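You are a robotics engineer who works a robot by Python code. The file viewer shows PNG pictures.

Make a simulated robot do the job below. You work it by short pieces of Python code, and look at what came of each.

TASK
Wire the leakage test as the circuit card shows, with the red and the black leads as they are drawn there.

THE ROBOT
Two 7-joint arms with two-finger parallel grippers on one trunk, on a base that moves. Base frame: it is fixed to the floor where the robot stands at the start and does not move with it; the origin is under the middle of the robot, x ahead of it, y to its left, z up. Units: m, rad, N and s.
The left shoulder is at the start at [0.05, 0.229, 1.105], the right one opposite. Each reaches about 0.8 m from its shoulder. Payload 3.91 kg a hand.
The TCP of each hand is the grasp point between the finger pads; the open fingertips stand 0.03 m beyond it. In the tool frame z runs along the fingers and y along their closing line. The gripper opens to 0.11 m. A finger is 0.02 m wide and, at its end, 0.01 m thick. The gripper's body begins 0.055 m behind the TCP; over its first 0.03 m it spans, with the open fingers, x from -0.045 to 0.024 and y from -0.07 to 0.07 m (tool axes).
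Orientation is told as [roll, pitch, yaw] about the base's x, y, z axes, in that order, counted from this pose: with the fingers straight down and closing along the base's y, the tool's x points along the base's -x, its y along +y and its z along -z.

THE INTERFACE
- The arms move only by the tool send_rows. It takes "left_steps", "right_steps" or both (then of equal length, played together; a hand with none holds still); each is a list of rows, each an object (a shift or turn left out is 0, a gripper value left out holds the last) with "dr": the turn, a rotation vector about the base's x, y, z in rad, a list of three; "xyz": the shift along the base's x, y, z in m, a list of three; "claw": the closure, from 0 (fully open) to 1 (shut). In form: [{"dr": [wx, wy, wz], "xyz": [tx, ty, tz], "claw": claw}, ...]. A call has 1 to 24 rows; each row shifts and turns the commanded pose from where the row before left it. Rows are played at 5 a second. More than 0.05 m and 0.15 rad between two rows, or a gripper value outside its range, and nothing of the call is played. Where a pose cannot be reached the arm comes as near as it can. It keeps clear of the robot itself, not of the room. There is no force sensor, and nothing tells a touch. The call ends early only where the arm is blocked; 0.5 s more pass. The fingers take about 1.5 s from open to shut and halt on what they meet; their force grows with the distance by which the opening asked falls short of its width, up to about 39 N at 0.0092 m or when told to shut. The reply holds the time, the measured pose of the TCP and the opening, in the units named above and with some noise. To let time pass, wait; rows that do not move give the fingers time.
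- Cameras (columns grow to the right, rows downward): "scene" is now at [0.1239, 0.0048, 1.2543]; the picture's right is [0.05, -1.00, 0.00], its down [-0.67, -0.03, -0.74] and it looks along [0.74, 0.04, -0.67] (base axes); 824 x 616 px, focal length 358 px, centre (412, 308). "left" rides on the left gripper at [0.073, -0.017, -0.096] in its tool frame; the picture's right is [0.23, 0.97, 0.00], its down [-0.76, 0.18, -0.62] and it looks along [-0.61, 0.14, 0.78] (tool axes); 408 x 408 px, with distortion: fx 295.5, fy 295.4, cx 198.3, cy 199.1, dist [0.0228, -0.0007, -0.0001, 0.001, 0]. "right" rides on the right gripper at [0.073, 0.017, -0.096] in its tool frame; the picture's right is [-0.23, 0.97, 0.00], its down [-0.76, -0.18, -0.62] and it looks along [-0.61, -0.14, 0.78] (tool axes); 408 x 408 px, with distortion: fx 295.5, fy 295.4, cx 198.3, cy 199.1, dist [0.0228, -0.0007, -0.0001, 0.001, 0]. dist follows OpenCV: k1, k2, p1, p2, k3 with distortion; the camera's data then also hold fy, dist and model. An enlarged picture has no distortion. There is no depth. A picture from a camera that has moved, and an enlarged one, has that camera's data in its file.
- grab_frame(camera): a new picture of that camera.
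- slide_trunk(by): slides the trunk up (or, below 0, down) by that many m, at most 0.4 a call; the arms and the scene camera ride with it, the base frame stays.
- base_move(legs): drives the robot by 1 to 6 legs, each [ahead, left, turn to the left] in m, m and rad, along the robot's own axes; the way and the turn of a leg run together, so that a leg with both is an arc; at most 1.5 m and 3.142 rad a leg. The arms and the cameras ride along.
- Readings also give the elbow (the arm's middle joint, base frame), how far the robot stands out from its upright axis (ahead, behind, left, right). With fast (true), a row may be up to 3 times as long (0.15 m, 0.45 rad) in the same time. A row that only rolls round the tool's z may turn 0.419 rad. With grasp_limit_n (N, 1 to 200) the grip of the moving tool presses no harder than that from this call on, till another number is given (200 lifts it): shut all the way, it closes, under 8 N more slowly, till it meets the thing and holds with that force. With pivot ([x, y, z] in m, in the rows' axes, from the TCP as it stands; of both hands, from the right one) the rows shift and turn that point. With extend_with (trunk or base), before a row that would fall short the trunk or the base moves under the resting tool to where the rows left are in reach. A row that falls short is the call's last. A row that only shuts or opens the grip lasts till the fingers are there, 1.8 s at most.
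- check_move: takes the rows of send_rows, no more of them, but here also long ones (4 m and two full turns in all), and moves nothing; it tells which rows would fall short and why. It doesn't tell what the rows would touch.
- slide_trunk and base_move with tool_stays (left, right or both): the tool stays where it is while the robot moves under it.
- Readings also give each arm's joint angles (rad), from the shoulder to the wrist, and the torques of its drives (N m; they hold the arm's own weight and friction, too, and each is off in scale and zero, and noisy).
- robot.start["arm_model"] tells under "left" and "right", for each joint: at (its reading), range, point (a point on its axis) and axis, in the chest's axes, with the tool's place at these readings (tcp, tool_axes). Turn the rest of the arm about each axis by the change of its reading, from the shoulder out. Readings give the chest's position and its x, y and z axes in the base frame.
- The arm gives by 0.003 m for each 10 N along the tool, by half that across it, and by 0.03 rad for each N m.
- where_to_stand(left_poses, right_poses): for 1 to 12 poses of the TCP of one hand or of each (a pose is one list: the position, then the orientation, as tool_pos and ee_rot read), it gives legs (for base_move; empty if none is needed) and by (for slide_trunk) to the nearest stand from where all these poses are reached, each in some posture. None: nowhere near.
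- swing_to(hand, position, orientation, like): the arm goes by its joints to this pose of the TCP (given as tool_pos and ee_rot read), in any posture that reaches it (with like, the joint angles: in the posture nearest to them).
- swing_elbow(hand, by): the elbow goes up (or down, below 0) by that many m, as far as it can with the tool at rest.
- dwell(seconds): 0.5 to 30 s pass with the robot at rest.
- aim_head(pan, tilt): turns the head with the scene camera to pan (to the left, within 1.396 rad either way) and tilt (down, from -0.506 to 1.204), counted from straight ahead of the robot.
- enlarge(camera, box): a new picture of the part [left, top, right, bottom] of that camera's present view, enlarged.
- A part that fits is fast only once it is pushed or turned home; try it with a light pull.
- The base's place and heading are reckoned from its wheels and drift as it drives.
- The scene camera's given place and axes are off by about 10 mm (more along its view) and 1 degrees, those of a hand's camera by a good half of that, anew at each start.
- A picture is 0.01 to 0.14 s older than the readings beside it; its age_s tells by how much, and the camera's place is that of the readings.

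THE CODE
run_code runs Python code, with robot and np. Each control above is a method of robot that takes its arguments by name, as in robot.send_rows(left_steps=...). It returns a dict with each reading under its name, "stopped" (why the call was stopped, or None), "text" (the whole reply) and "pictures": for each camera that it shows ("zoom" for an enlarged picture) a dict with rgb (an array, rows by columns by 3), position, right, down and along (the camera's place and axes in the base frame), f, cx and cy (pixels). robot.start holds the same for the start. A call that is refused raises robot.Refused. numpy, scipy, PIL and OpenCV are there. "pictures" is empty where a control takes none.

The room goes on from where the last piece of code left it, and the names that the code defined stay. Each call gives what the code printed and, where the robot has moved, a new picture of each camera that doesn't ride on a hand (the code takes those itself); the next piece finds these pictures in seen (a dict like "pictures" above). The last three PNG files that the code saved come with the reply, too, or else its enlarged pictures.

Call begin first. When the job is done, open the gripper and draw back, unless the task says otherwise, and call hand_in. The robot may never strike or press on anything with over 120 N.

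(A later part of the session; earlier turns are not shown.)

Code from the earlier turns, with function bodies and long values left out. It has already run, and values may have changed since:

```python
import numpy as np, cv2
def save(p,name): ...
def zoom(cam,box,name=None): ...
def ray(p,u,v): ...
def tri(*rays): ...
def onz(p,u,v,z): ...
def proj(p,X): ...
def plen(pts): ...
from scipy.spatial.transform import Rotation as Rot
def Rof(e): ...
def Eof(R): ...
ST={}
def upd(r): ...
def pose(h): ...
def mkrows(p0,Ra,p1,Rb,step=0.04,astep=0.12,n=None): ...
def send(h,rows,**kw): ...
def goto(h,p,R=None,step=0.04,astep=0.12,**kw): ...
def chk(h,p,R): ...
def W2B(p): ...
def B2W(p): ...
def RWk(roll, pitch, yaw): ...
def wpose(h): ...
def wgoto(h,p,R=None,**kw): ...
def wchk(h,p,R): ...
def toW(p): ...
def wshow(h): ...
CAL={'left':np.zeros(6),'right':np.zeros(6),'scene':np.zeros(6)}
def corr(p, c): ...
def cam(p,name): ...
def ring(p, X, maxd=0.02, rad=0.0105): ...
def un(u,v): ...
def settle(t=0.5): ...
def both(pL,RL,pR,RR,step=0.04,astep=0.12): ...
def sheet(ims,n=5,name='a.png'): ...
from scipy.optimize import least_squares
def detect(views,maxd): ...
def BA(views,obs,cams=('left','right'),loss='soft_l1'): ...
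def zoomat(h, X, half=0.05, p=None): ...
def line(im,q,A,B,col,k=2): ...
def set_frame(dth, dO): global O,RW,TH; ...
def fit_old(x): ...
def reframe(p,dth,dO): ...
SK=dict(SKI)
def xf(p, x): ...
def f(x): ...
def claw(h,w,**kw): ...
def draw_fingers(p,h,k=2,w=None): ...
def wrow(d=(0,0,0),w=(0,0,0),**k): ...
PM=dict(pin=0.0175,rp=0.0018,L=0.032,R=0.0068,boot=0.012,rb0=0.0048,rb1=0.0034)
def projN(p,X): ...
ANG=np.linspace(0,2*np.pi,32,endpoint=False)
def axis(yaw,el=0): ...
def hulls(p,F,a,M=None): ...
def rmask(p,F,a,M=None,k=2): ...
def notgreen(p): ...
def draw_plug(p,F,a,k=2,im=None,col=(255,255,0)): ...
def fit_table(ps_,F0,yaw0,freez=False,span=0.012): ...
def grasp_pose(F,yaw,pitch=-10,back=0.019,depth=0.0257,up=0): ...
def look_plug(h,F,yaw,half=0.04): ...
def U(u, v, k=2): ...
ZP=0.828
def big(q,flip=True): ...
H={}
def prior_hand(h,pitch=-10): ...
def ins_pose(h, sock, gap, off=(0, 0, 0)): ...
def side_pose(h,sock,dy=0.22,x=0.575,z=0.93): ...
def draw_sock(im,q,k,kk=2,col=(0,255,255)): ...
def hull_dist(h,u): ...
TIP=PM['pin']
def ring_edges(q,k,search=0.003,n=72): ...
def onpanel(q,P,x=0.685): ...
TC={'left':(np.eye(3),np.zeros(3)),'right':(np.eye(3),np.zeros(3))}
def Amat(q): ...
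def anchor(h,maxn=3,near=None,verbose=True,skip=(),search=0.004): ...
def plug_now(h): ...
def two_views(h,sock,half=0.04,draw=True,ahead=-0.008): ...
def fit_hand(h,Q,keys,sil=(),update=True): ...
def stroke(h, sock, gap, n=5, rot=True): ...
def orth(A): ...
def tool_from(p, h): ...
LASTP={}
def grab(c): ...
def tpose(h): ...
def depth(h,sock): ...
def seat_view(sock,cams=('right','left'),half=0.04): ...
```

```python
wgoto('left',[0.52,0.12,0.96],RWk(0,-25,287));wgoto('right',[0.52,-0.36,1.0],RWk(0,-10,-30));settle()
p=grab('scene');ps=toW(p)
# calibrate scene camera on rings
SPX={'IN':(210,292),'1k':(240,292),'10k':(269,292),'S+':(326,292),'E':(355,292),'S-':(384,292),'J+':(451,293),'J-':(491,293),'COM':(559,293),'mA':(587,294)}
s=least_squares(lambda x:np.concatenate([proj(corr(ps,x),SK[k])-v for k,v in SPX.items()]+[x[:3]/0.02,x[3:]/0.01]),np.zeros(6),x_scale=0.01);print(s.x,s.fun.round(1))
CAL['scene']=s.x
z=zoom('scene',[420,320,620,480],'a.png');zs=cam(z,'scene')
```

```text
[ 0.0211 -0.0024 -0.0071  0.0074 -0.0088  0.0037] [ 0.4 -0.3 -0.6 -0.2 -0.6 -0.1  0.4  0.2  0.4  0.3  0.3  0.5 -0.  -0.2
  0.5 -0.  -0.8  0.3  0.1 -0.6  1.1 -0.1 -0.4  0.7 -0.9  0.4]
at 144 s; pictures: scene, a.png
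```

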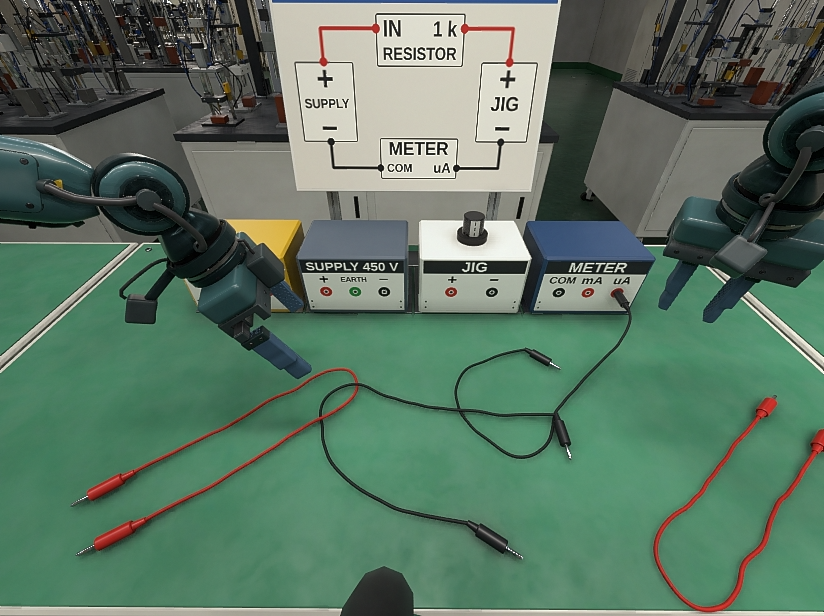

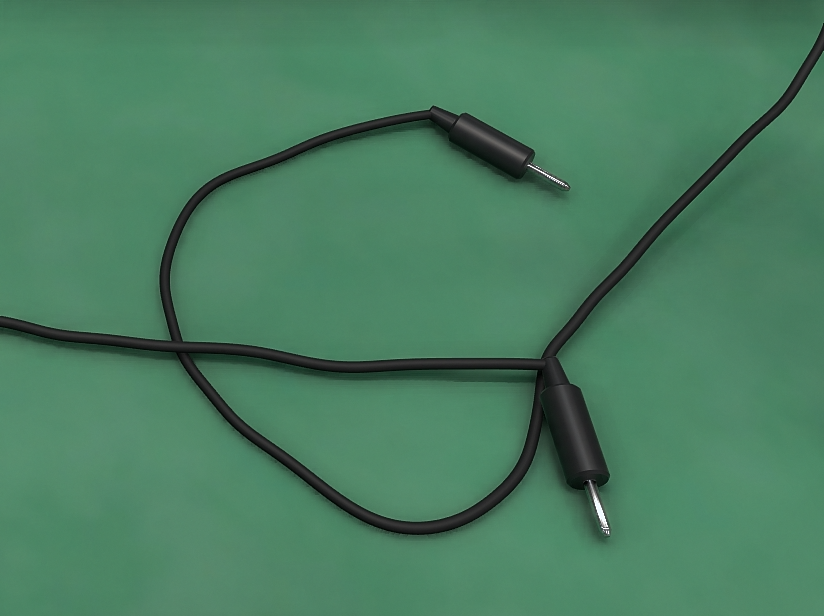

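```python
def from_scene(q,tip,boot):
    T=onz(q,*tip,ZP);B=onz(q,*boot,ZP);d=T-B;print('len',np.linalg.norm(d));yaw=np.arctan2(d[1],d[0]);return (T+B)/2+axis(yaw)*0.013,yaw
F,yaw=from_scene(zs,(570,188),(432,112));print(F,np.degrees(yaw))
def hover(h,F,yaw,up=0.05):
    P,R=grasp_pose(F,yaw,up=up);r=wgoto(h,P,R);settle()
    F,yaw,z=look_plug(h,F,yaw);print(F,np.degrees(yaw));sheet([draw_plug(z,F,axis(yaw))[::-1,::-1]],1);return F,yaw
claw('right',0.05)
print(wchk('right',*grasp_pose(F,yaw,up=0.05)))
F,yaw=hover('right',F,yaw)
```

```text
len 0.06131782900266889
[ 0.5696 -0.2504  0.828 ] -131.77384455605056
every row is in reach
[ 0.5666 -0.2506  0.828 ] -132.0577086719029
at 148 s; pictures: scene, a.png
```

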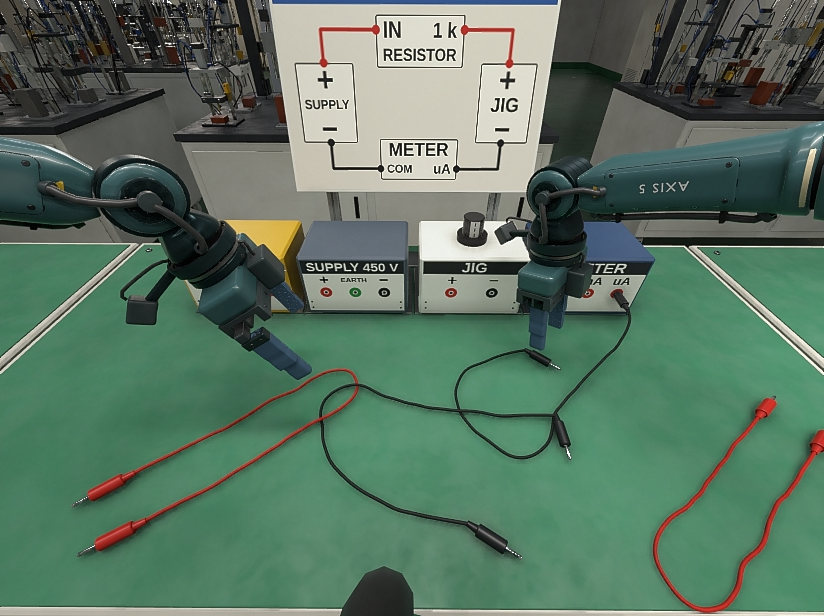

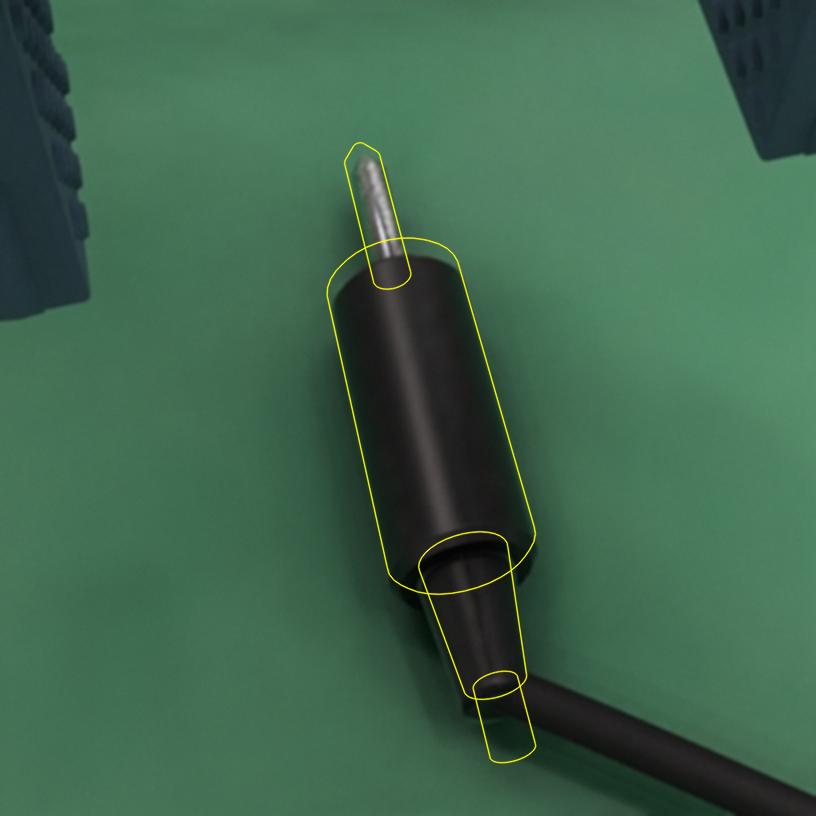

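```python
def hulls(p,F,a,M=None):
    M=M or PM
    e1=np.cross(a,[0,0,1.]);e1/=np.linalg.norm(e1);e2=np.cross(a,e1);C=np.outer(np.cos(ANG),e1)+np.outer(np.sin(ANG),e2)
    parts=[[(0,M['rp']),(M['pin']-.002,M['rp']),(M['pin'],.0007)],[(0,M['R']-.0007),(-.0007,M['R']),(-M['L']+.0007,M['R']),(-M['L'],M['R']-.0007)],[(-M['L'],M['rb0']),(-M['L']-M['boot'],M['rb1'])]]
    return [cv2.convexHull(projN(p,np.vstack([F+a*s+C*r for s,r in pt])).astype(np.float32))[:,0] for pt in parts]
F,yaw,z=look_plug('right',F,yaw);print(F,np.degrees(yaw))
qs_=cam(grab('scene'),'scene');print('top',onpanel(qs_,np.array([[470,260.]])),onpanel(qs_,np.array([[470,313.]])))
wgoto('left',[0.58,0.10,1.0],RWk(0,-40,280));settle()
p=grab('left');q=cam(p,'left');print(q['position']);cr=toW(grab('right'))['position'];print(cr)
im=cv2.resize(p['rgb'],(816,816))
for x,col in((0.665,(255,0,0)),(0.685,(255,255,0))): line(im,q,[x,cr[1],0.85],[x,cr[1],1.05],col)
for zz in (0.936,0.96,0.98): line(im,q,[0.6,cr[1],zz],[0.72,cr[1],zz],(0,255,255))
sheet([im[::-1,::-1],draw_plug(z,F,axis(yaw))[::-1,::-1]],2)
```

```text
[ 0.5674 -0.2492  0.828 ] -132.6938345663339
top [[ 0.685  -0.1254  0.9446]] [[ 0.685  -0.1379  0.8309]]
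[0.5486 0.1945 1.0241]
[ 0.6571 -0.1763  0.9848]
at 150 s; pictures: scene, a.png
```

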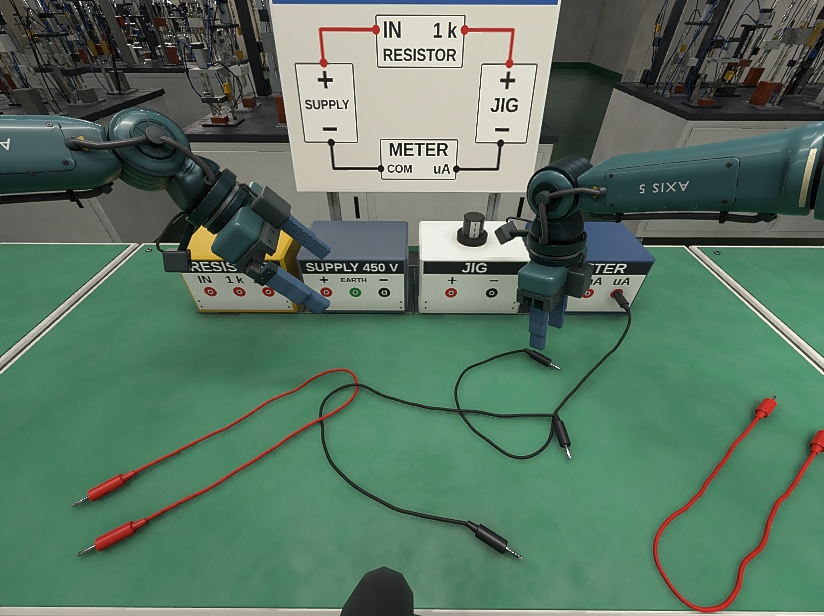

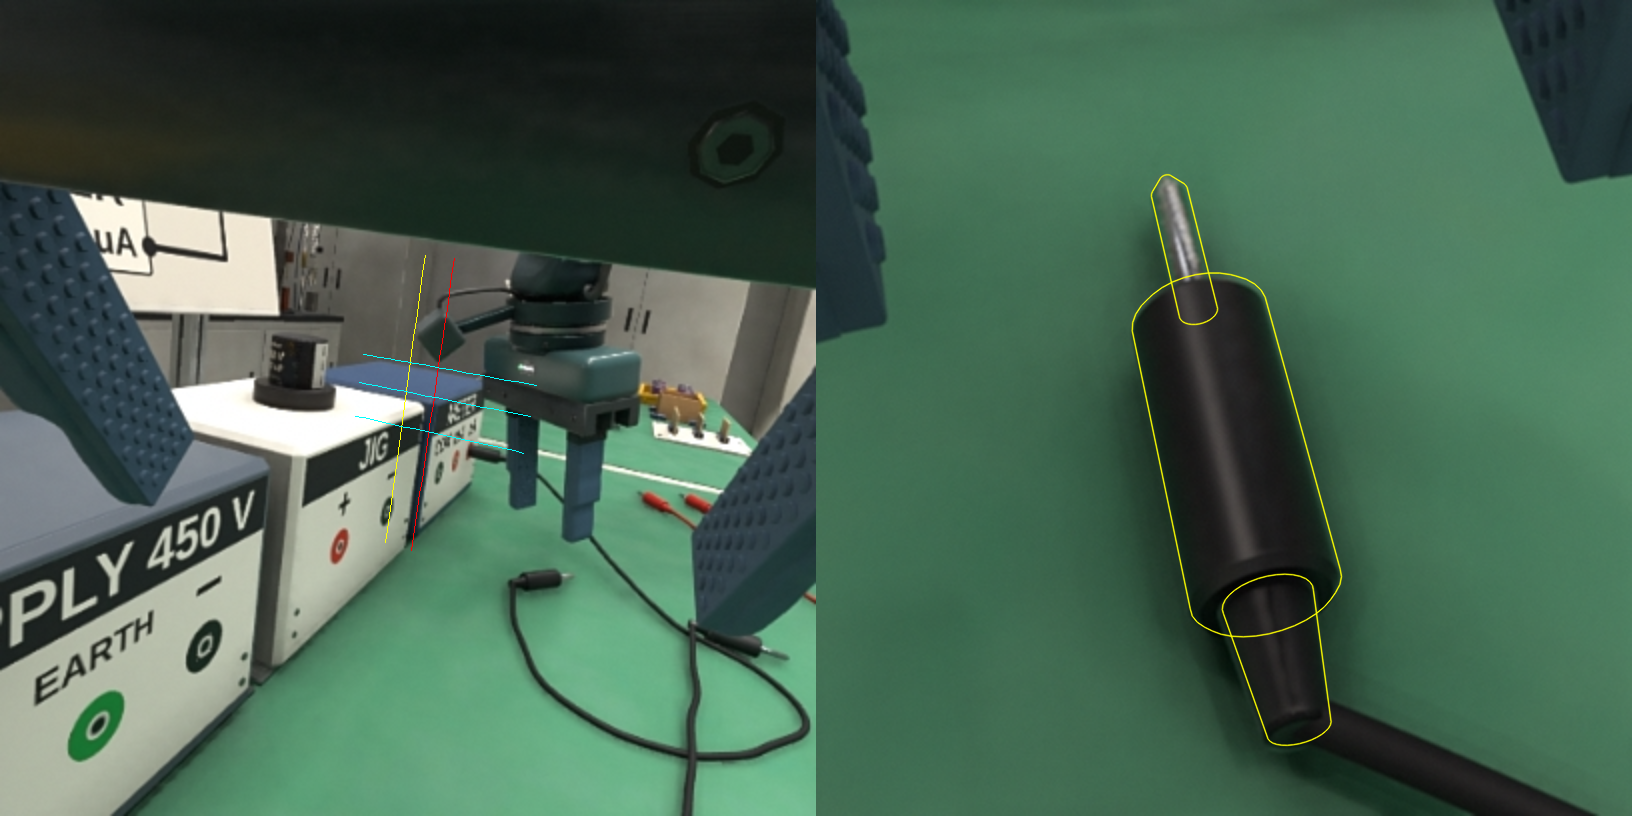

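```python
def lower(h,F,yaw,pitch=-10,depth=0.0245,back=0.0195,w=0.035):
    claw(h,w)
    wgoto(h,*grasp_pose(F,yaw,pitch,back,depth,up=0.016),step=0.02);settle()
    F,yaw,z=look_plug(h,F,yaw);print(F,np.degrees(yaw))
    Pt,Rt=grasp_pose(F,yaw,pitch,back,depth);Pc,Rc=tool_from(toW(LASTP[h]),h);Pr,Rr=wpose(h)
    d=Pt-Pc;d[2]=Pt[2]-(Pc[2]+Pr[2])/2;wv=Rot.from_matrix(Rt@Rc.T).as_rotvec()
    send(h,[wrow((d[0],d[1],d[2]/4),wv)]+[wrow((0,0,d[2]/4))]*3);settle()
    F2,yaw2,z=look_plug(h,F,yaw);Pc,Rc=tool_from(toW(LASTP[h]),h)
    print('target',Pt,'cam',Pc,'read',wpose(h)[0],'plug in tool',Rc.T@(F2-Pc),np.degrees(yaw2),ST[h+'_joint torques'])
    return F2,yaw2,z
wgoto('right',*grasp_pose(F,yaw,-5,up=0.05))
F,yaw,z=lower('right',F,yaw,-5)
zl=corr(zoomat('left',F+[0.04,0.03,0.055],0.09),CAL['left'])
sheet([draw_plug(z,F,axis(yaw))[::-1,::-1],big(zl)],2)
```

```text
[ 0.5657 -0.2507  0.828 ] -132.49854693430285
target [ 0.5803 -0.2347  0.8524] cam [ 0.5802 -0.2331  0.8531] read [ 0.5781 -0.2328  0.8532] plug in tool [-0.0188  0.0015  0.0267] -132.11910895263946 [13.96, -0.89, 3.87, -1.27, -0.05, -0.09, -0.14]
at 154 s; pictures: scene, a.png
```

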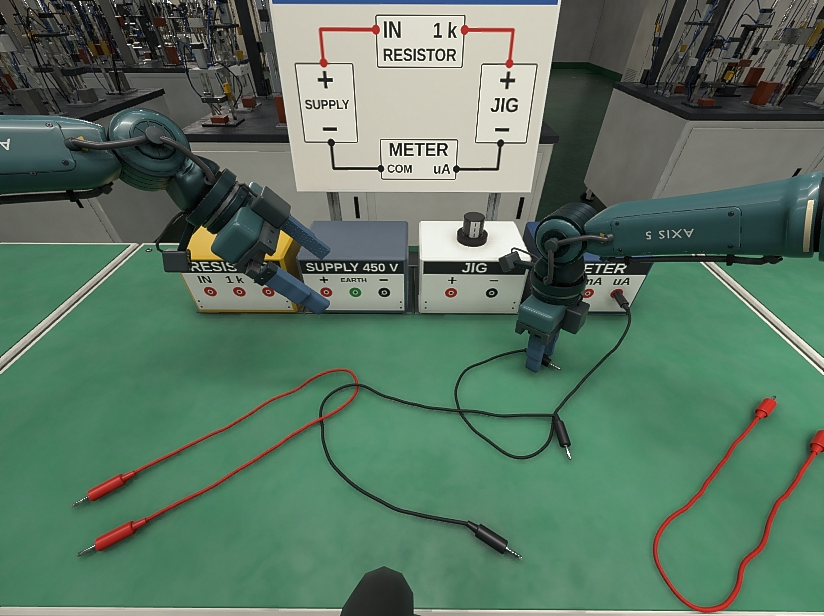

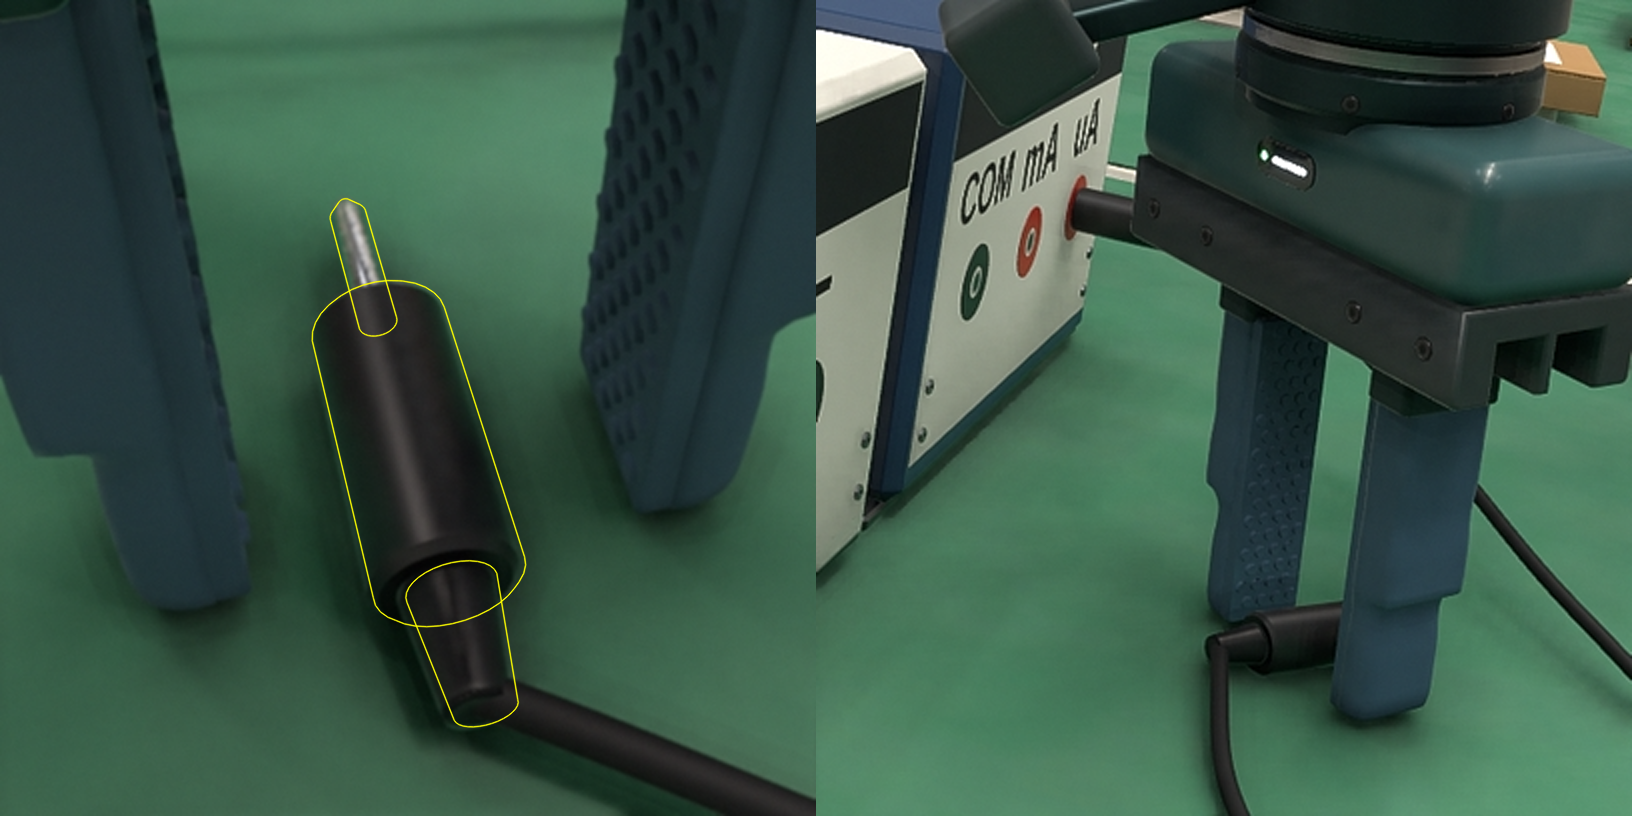

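```python
def grip(h,F,yaw):
    claw(h,0.018);claw(h,0.0);wshow(h)
    grab(h);Pc,Rc=tool_from(toW(LASTP[h]),h);Ft=Rc.T@(F-Pc);Ft[1]=0.0005 if h=='right' else 0;a=Rc.T@axis(yaw);a[1]=0;a/=np.linalg.norm(a)
    H[h]=dict(F=Ft,a=a);TC[h]=(np.eye(3),np.zeros(3));print(H[h])
send('right',[wrow((0,0,-0.001))])
grip('right',F,yaw)
send('right',[wrow((-0.002,0,0.005))]*2+[wrow((-0.004,0,0.012))]*4)
P,R=ins_pose('right','J-',0.025);print(P,np.degrees(Eof(R)))
wgoto('right',[0.57,-0.21,0.915],RWk(0,-5,-60),astep=0.1)
wgoto('right',P+[-0.02,0,0.005],R,step=0.02,astep=0.1);wgoto('right',P,R,step=0.01)
wgoto('left',*side_pose('left','J-'));settle()
Q=two_views('right','J-',0.04)
```

```text
right [ 0.5799 -0.2332  0.8518] [   0.17   -4.58 -132.48] 0.0117
{'F': array([-0.0192,  0.0005,  0.0258]), 'a': array([-0.9968,  0.    ,  0.0801])}
[ 0.6208 -0.1705  0.9002] [ 0.     -4.5928  0.    ]
right [('J+', 72, -0.03, 0.05), ('COM', 72, 0.06, 0.08), ('mA', 19, -0.04, 0.05)] corr [ 0.3  2.4 -2.1  1.2 -2.  -0.6  0.1]
left [('J-', 72, 0.0, 0.13), ('J+', 72, -0.04, 0.11), ('COM', 72, 0.07, 0.18)] corr [ 2.6  2.8  1.4 -1.1  1.4  0.3  0.2]
tip-sock mm [-25.7  -0.1   1.3]
at 166 s; pictures: scene, a.png
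```

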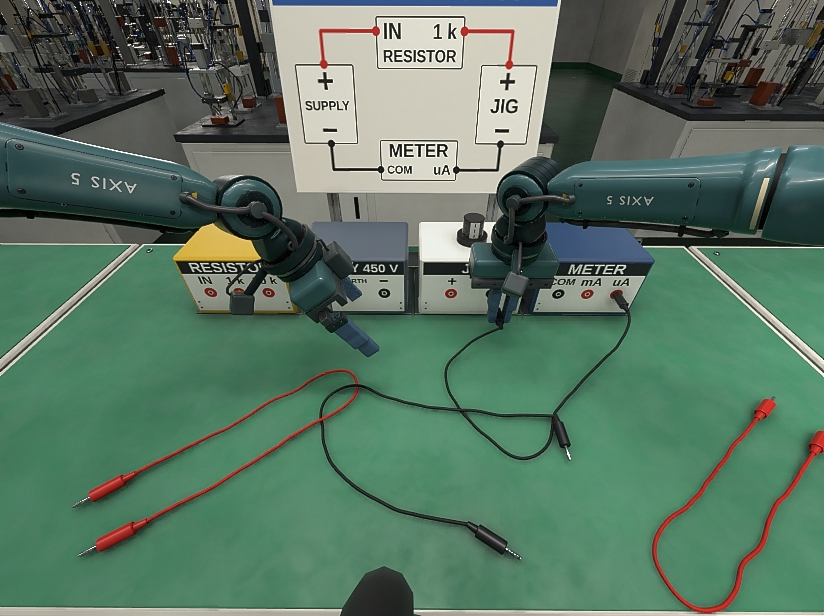

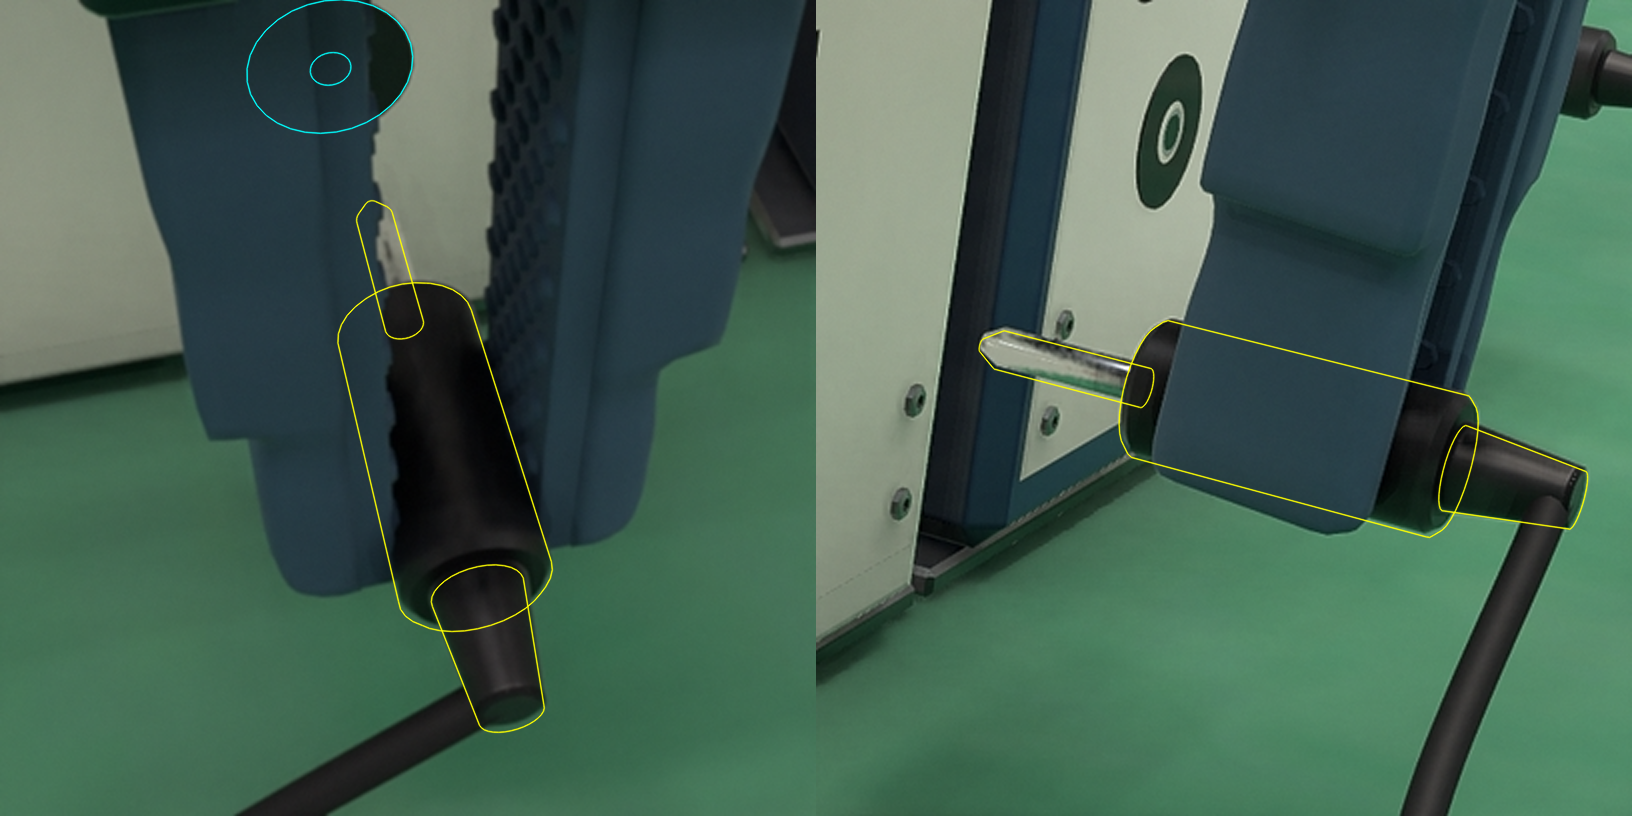

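```python
def err(h,sock,verbose=False):
    anchor(h,near=sock,verbose=verbose);F,a=plug_now(h);e=(F+a*TIP-SK[sock])*1000
    print('tip',e.round(1),'yaw/el',np.degrees([np.arctan2(a[1],a[0]),np.arcsin(a[2])]).round(1));return e
stroke('right','J-',0.008);err('right','J-')
stroke('right','J-',0.0025,n=3,rot=False)
Q=two_views('right','J-',0.03,ahead=0.008);print(ST['right_joint torques'])
```

```text
tip [-8.6  1.4 -0.7] yaw/el [0.  0.1]
right [('J-', 29, -0.05, 0.08), ('J+', 72, -0.0, 0.06), ('COM', 72, 0.04, 0.08)] corr [-0.3  2.6 -2.2  0.6 -0.5  0.5  0.1]
left [('J-', 68, 0.04, 0.16), ('J+', 72, -0.01, 0.12), ('E', 34, 0.0, 0.09)] corr [ 2.4  1.8  1.5 -0.8  1.4  0.2  0.2]
tip-sock mm [-2.9 -0.7 -0.1]
[15.46, -0.75, 4.08, -1.22, -0.09, -0.19, -0.14]
at 169 s; pictures: scene, a.png
```

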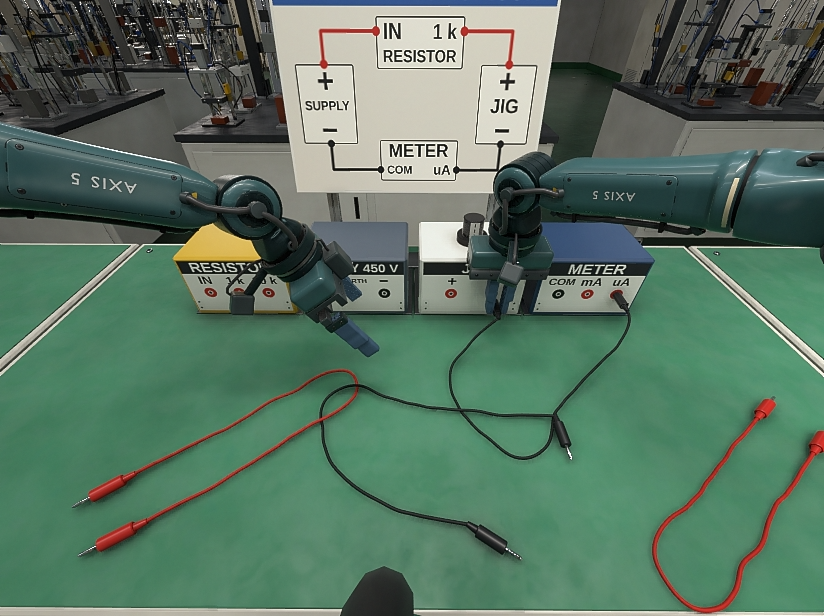

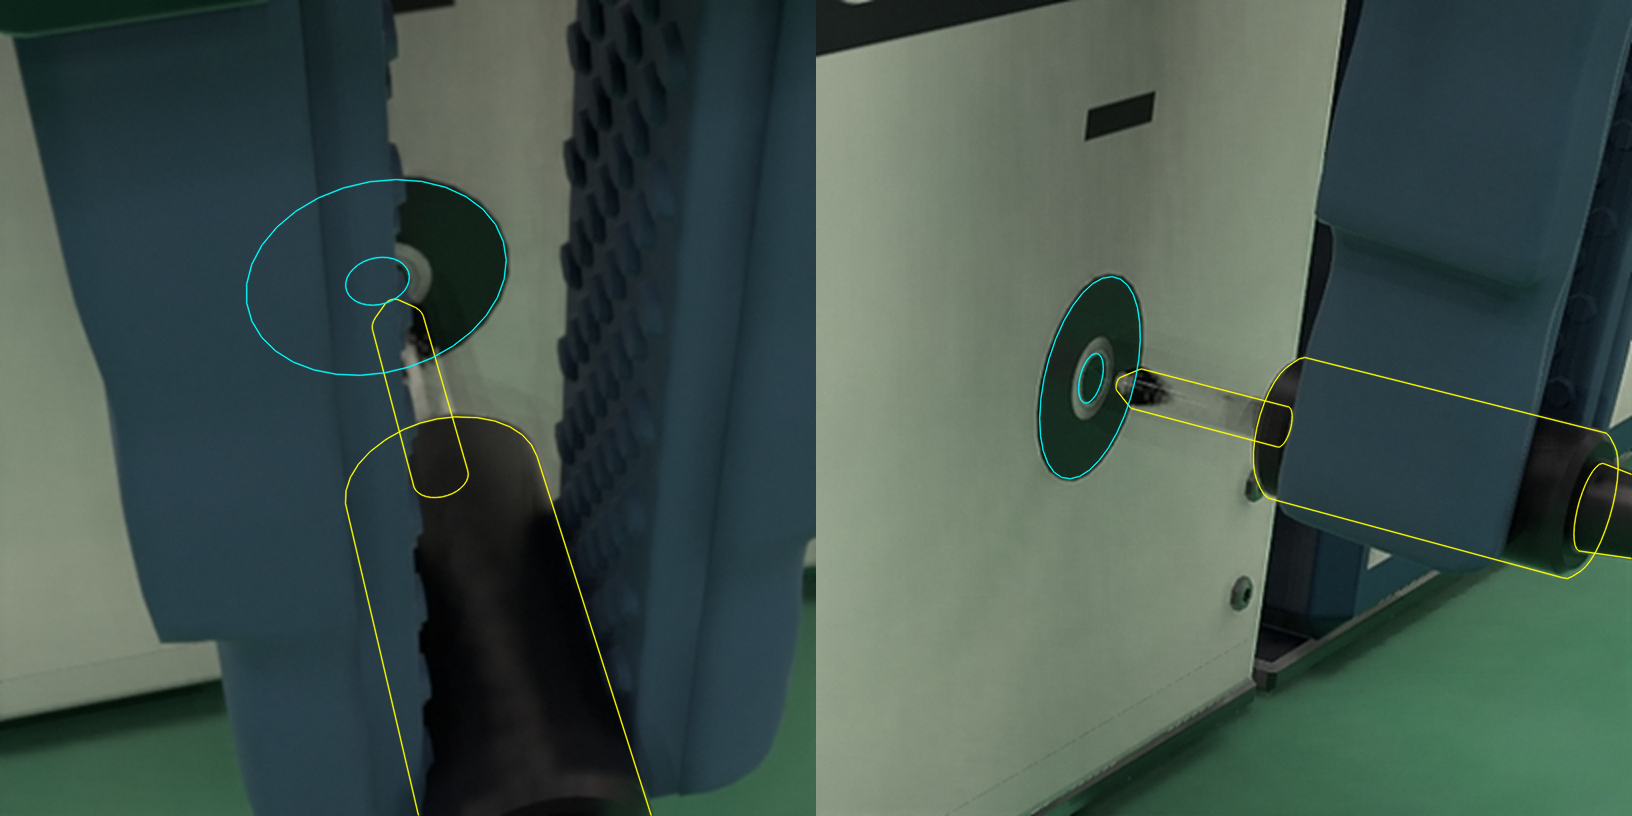

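```python
T0={}
def force(h):
    d=np.array(ST[h+'_joint torques'])-T0[h];q6=ST[h+'_joint angles'][5]
    return float(np.hypot(d[5],d[4]/max(0.5,abs(np.sin(q6))))/0.213)
def dep(h,sock):
    anchor(h,near=sock,verbose=False);F,a=plug_now(h);return (F+a*TIP-SK[sock])*1000
def insert(h,sock):
    T0[h]=np.array(ST[h+'_joint torques']);e=dep(h,sock);cmd=e[0]
    dx=6.0-e[0];n=5
    send(h,[wrow((dx/n*1e-3,-e[1]*0.5e-3,-e[2]*0.5e-3))]+[wrow((dx/n*1e-3,0,0))]*(n-1));settle();cmd+=dx
    e=dep(h,sock);print('cmd',round(cmd,1),e.round(1),'N',round(force(h),1))
    if e[0]<3.2 or force(h)>9: print('NOT ENTERED');return False,cmd
    for d in(5,4,3,2.5,2,1.5,1.5,1.5,1.5,1.5):
        send(h,[wrow((d/2e3,0,0))]*2);settle();cmd+=d;e=dep(h,sock);f=force(h);print('cmd',round(cmd,1),e.round(1),'N',round(f,1))
        if f>16.5: break
    return e[0]>16.8,cmd
ok,cmd=insert('right','J-');print(ok)
Q=two_views('right','J-',0.03,ahead=0.0)
```

```text
cmd 6.0 [ 5.4  0.4 -0.3] N 3.4
cmd 11.0 [10.5  0.4 -0.4] N 3.8
cmd 15.0 [12.5  0.4 -0.4] N 7.6
cmd 18.0 [13.6  0.4 -0.4] N 11.0
cmd 20.5 [17.3  0.4 -0.4] N 9.2
cmd 22.5 [17.9  0.4 -0.4] N 11.8
cmd 24.0 [18.   0.4 -0.5] N 14.2
cmd 25.5 [18.   0.4 -0.6] N 19.2
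True
right [('J+', 72, -0.04, 0.07), ('COM', 51, 0.1, 0.09)] corr [-0.7  1.1 -2.8 -0.2 -0.7 -1.3  0.2]
left [('J-', 20, -0.02, 0.12), ('J+', 72, -0.02, 0.11), ('COM', 72, 0.07, 0.16)] corr [ 1.8  2.6  1.3 -0.4  1.   0.2  0.2]
tip-sock mm [18.   0.4 -0.6]
at 179 s; pictures: scene, a.png
```

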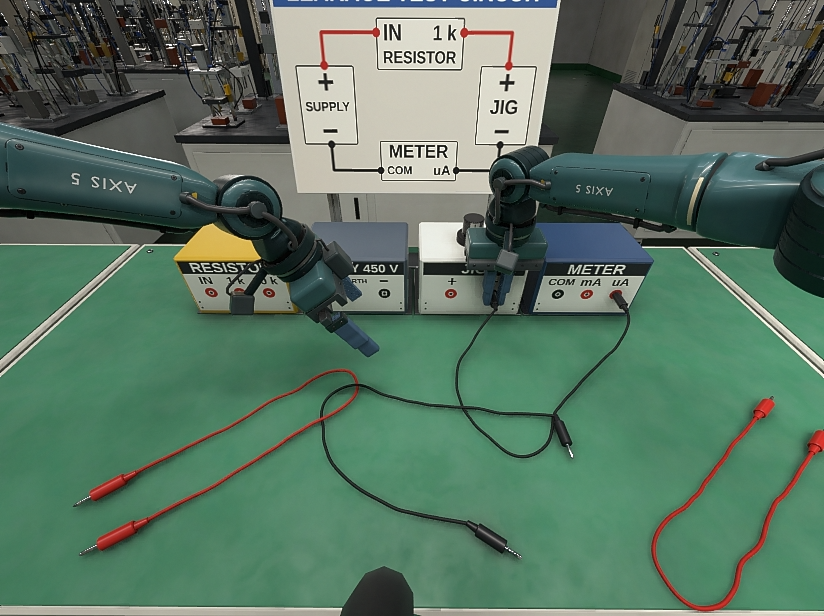

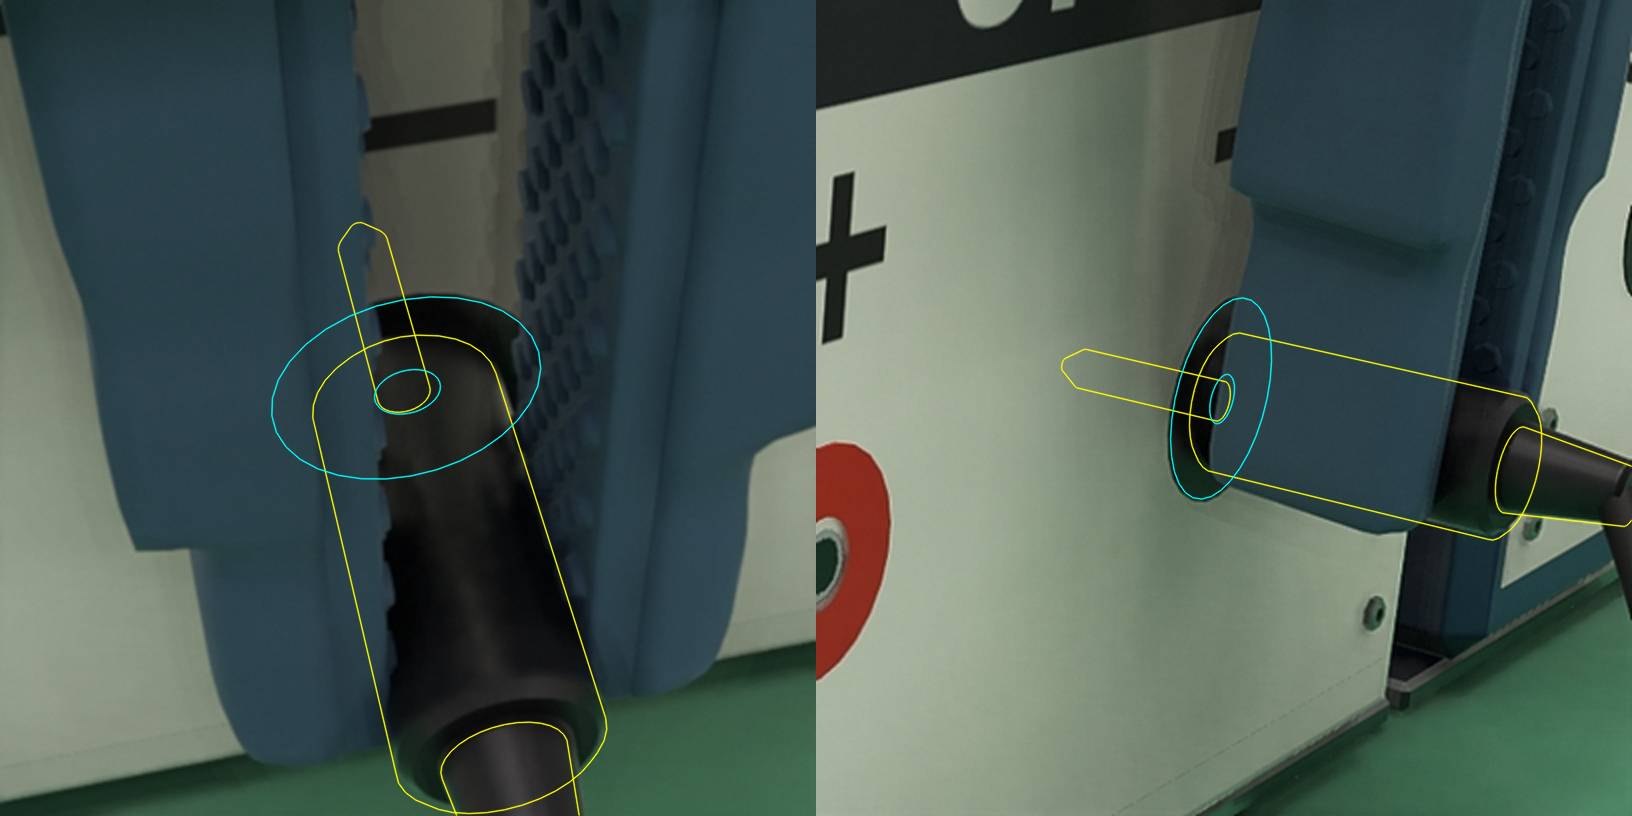

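```python
def release(h,sock,cmd,w=0.035):
    d=(16.0-cmd)*1e-3
    send(h,[wrow((d/4,0,0))]*4);settle();print('pull',dep(h,sock).round(1),round(force(h),1),np.array(ST[h+'_joint torques'])-T0[h])
    send(h,[wrow((0.0015,0,0))]*2);settle();print('back',dep(h,sock).round(1),round(force(h),1))
    claw(h,w);settle()
    send(h,[wrow((-0.004,0,0.01))]*2+[wrow((-0.012,0,0.015))]*3);settle();wshow(h)
release('right','J-',cmd)
seat_view('J-')
```

```text
pull [17.9  0.3 -0.3] 5.4 [ 0.56  1.54 -0.65  0.    0.17  1.14  0.03]
back [17.9  0.3 -0.3] 3.4
right [ 0.6241 -0.1727  0.9638] [ 0.11 -4.47  0.21] 0.0346
right [('J-', 47, -0.03, 0.09), ('J+', 72, 0.0, 0.07), ('COM', 72, 0.04, 0.08)] corr [-1.   1.6 -2.4  0.4 -0.1 -1.2  0.1]
left [('J-', 56, -0.01, 0.22), ('J+', 72, -0.03, 0.1), ('COM', 72, 0.09, 0.17)] corr [ 1.6  2.6  1.  -1.2  0.8  0.3  0.2]
at 184 s; pictures: scene, a.png
```

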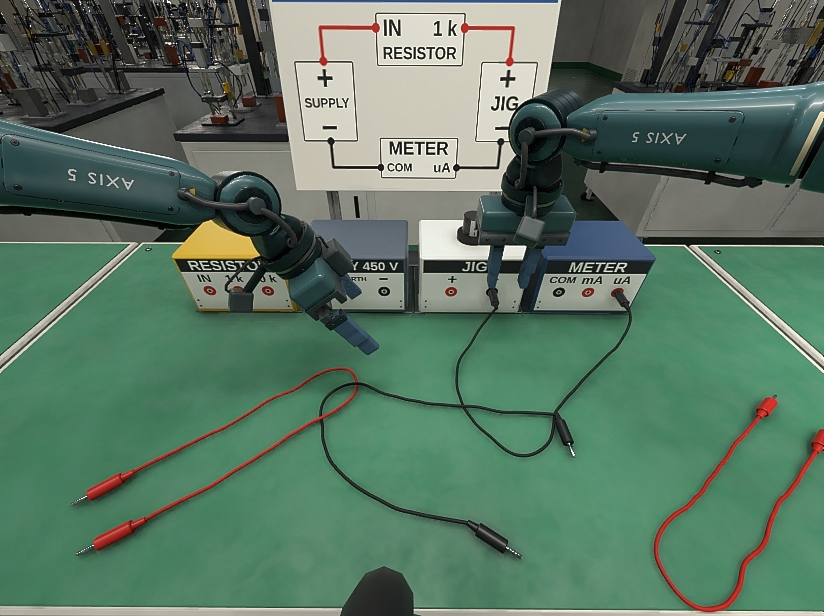

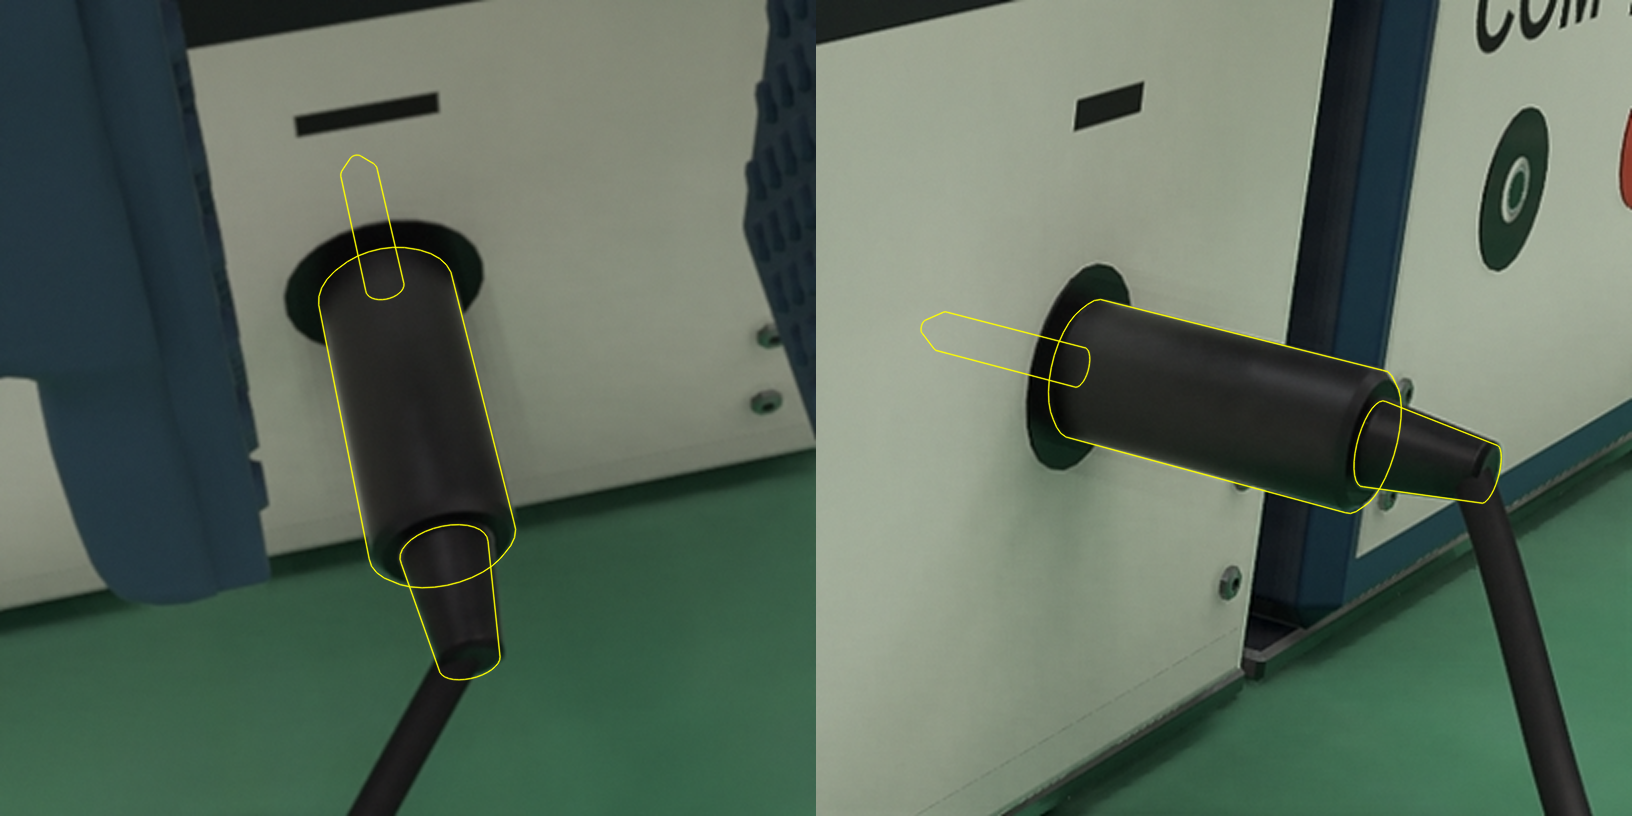

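```python
wgoto('left',[0.52,0.20,0.98],RWk(0,-25,287))
wgoto('right',[0.50,-0.25,0.98],RWk(0,-5,-60))
qs_=cam(grab('scene'),'scene')
F,yaw=from_scene(qs_,(574,457),(556,412));print(F,np.degrees(yaw))
if yaw>0.5: yaw-=2*np.pi
claw('right',0.05)
wgoto('right',[0.45,-0.25,0.95],RWk(0,-5,-120))
print(wchk('right',*grasp_pose(F,yaw,up=0.05)))
F,yaw=hover('right',F,yaw)
```

```text
len 0.0647482379664264
[ 0.4381 -0.2363  0.828 ] -177.24990039395755
every row is in reach
[ 0.4335 -0.2333  0.828 ] -174.2669200914472
at 194 s; pictures: scene, a.png
```

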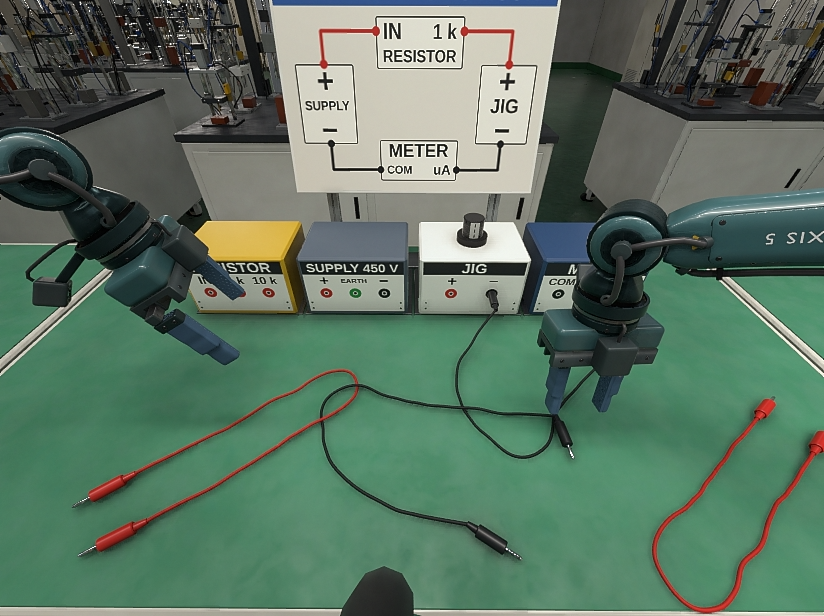

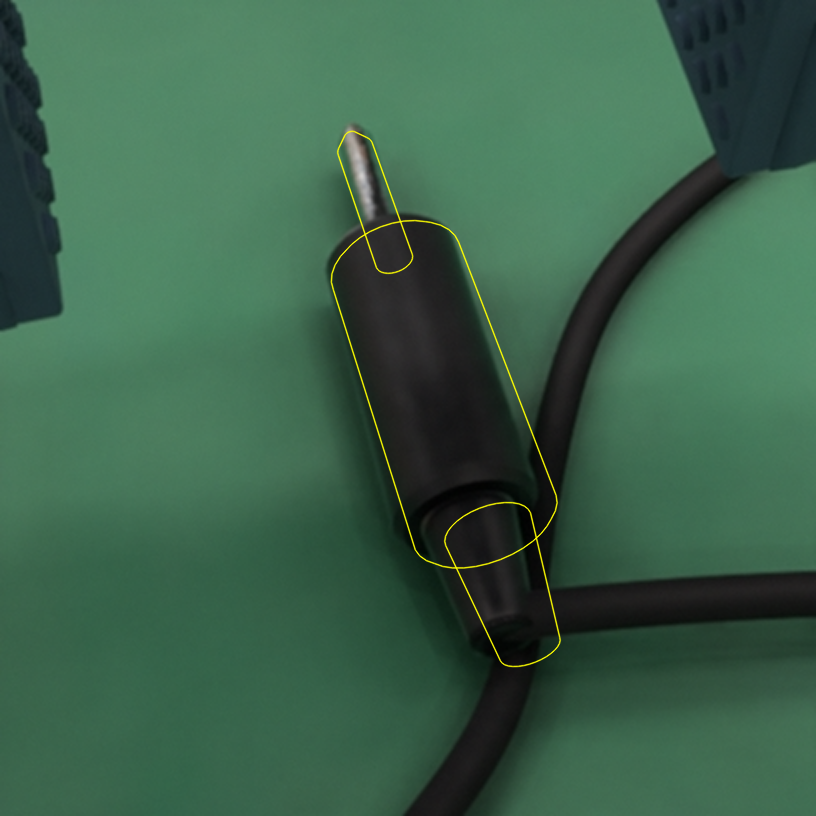

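```python
z=corr(zoomat('right',F-axis(yaw)*0.013,0.04),CAL['right'])
T=onz(z,*U(350,124),ZP);B=onz(z,*U(503,635),ZP);d=T-B;yaw=np.arctan2(d[1],d[0]);F=(T+B)/2+axis(yaw)*0.013;print(F,np.degrees(yaw),np.linalg.norm(d))
if yaw>0.5: yaw-=2*np.pi
claw('right',0.03)
wgoto('right',*grasp_pose(F,yaw,0,0.015,0.028,up=0.012),step=0.02);settle()
wgoto('right',*grasp_pose(F,yaw,0,0.015,0.028),step=0.004);settle()
z=corr(zoomat('right',F-axis(yaw)*0.013,0.04),CAL['right'])
print(tool_from(toW(LASTP['right']),'right')[0]);wshow('right')
zl=corr(zoomat('left',F,0.04),CAL['left'])
sheet([draw_plug(z,F,axis(yaw))[::-1,::-1],big(zl)],2)
```

```text
[ 0.4272 -0.23    0.828 ] -177.18193198368547 0.06312189566527505
[ 0.4425 -0.2293  0.857 ]
right [ 0.442  -0.2284  0.8561] [  -0.17    0.06 -177.52] 0.0297
at 198 s; pictures: scene, a.png
```

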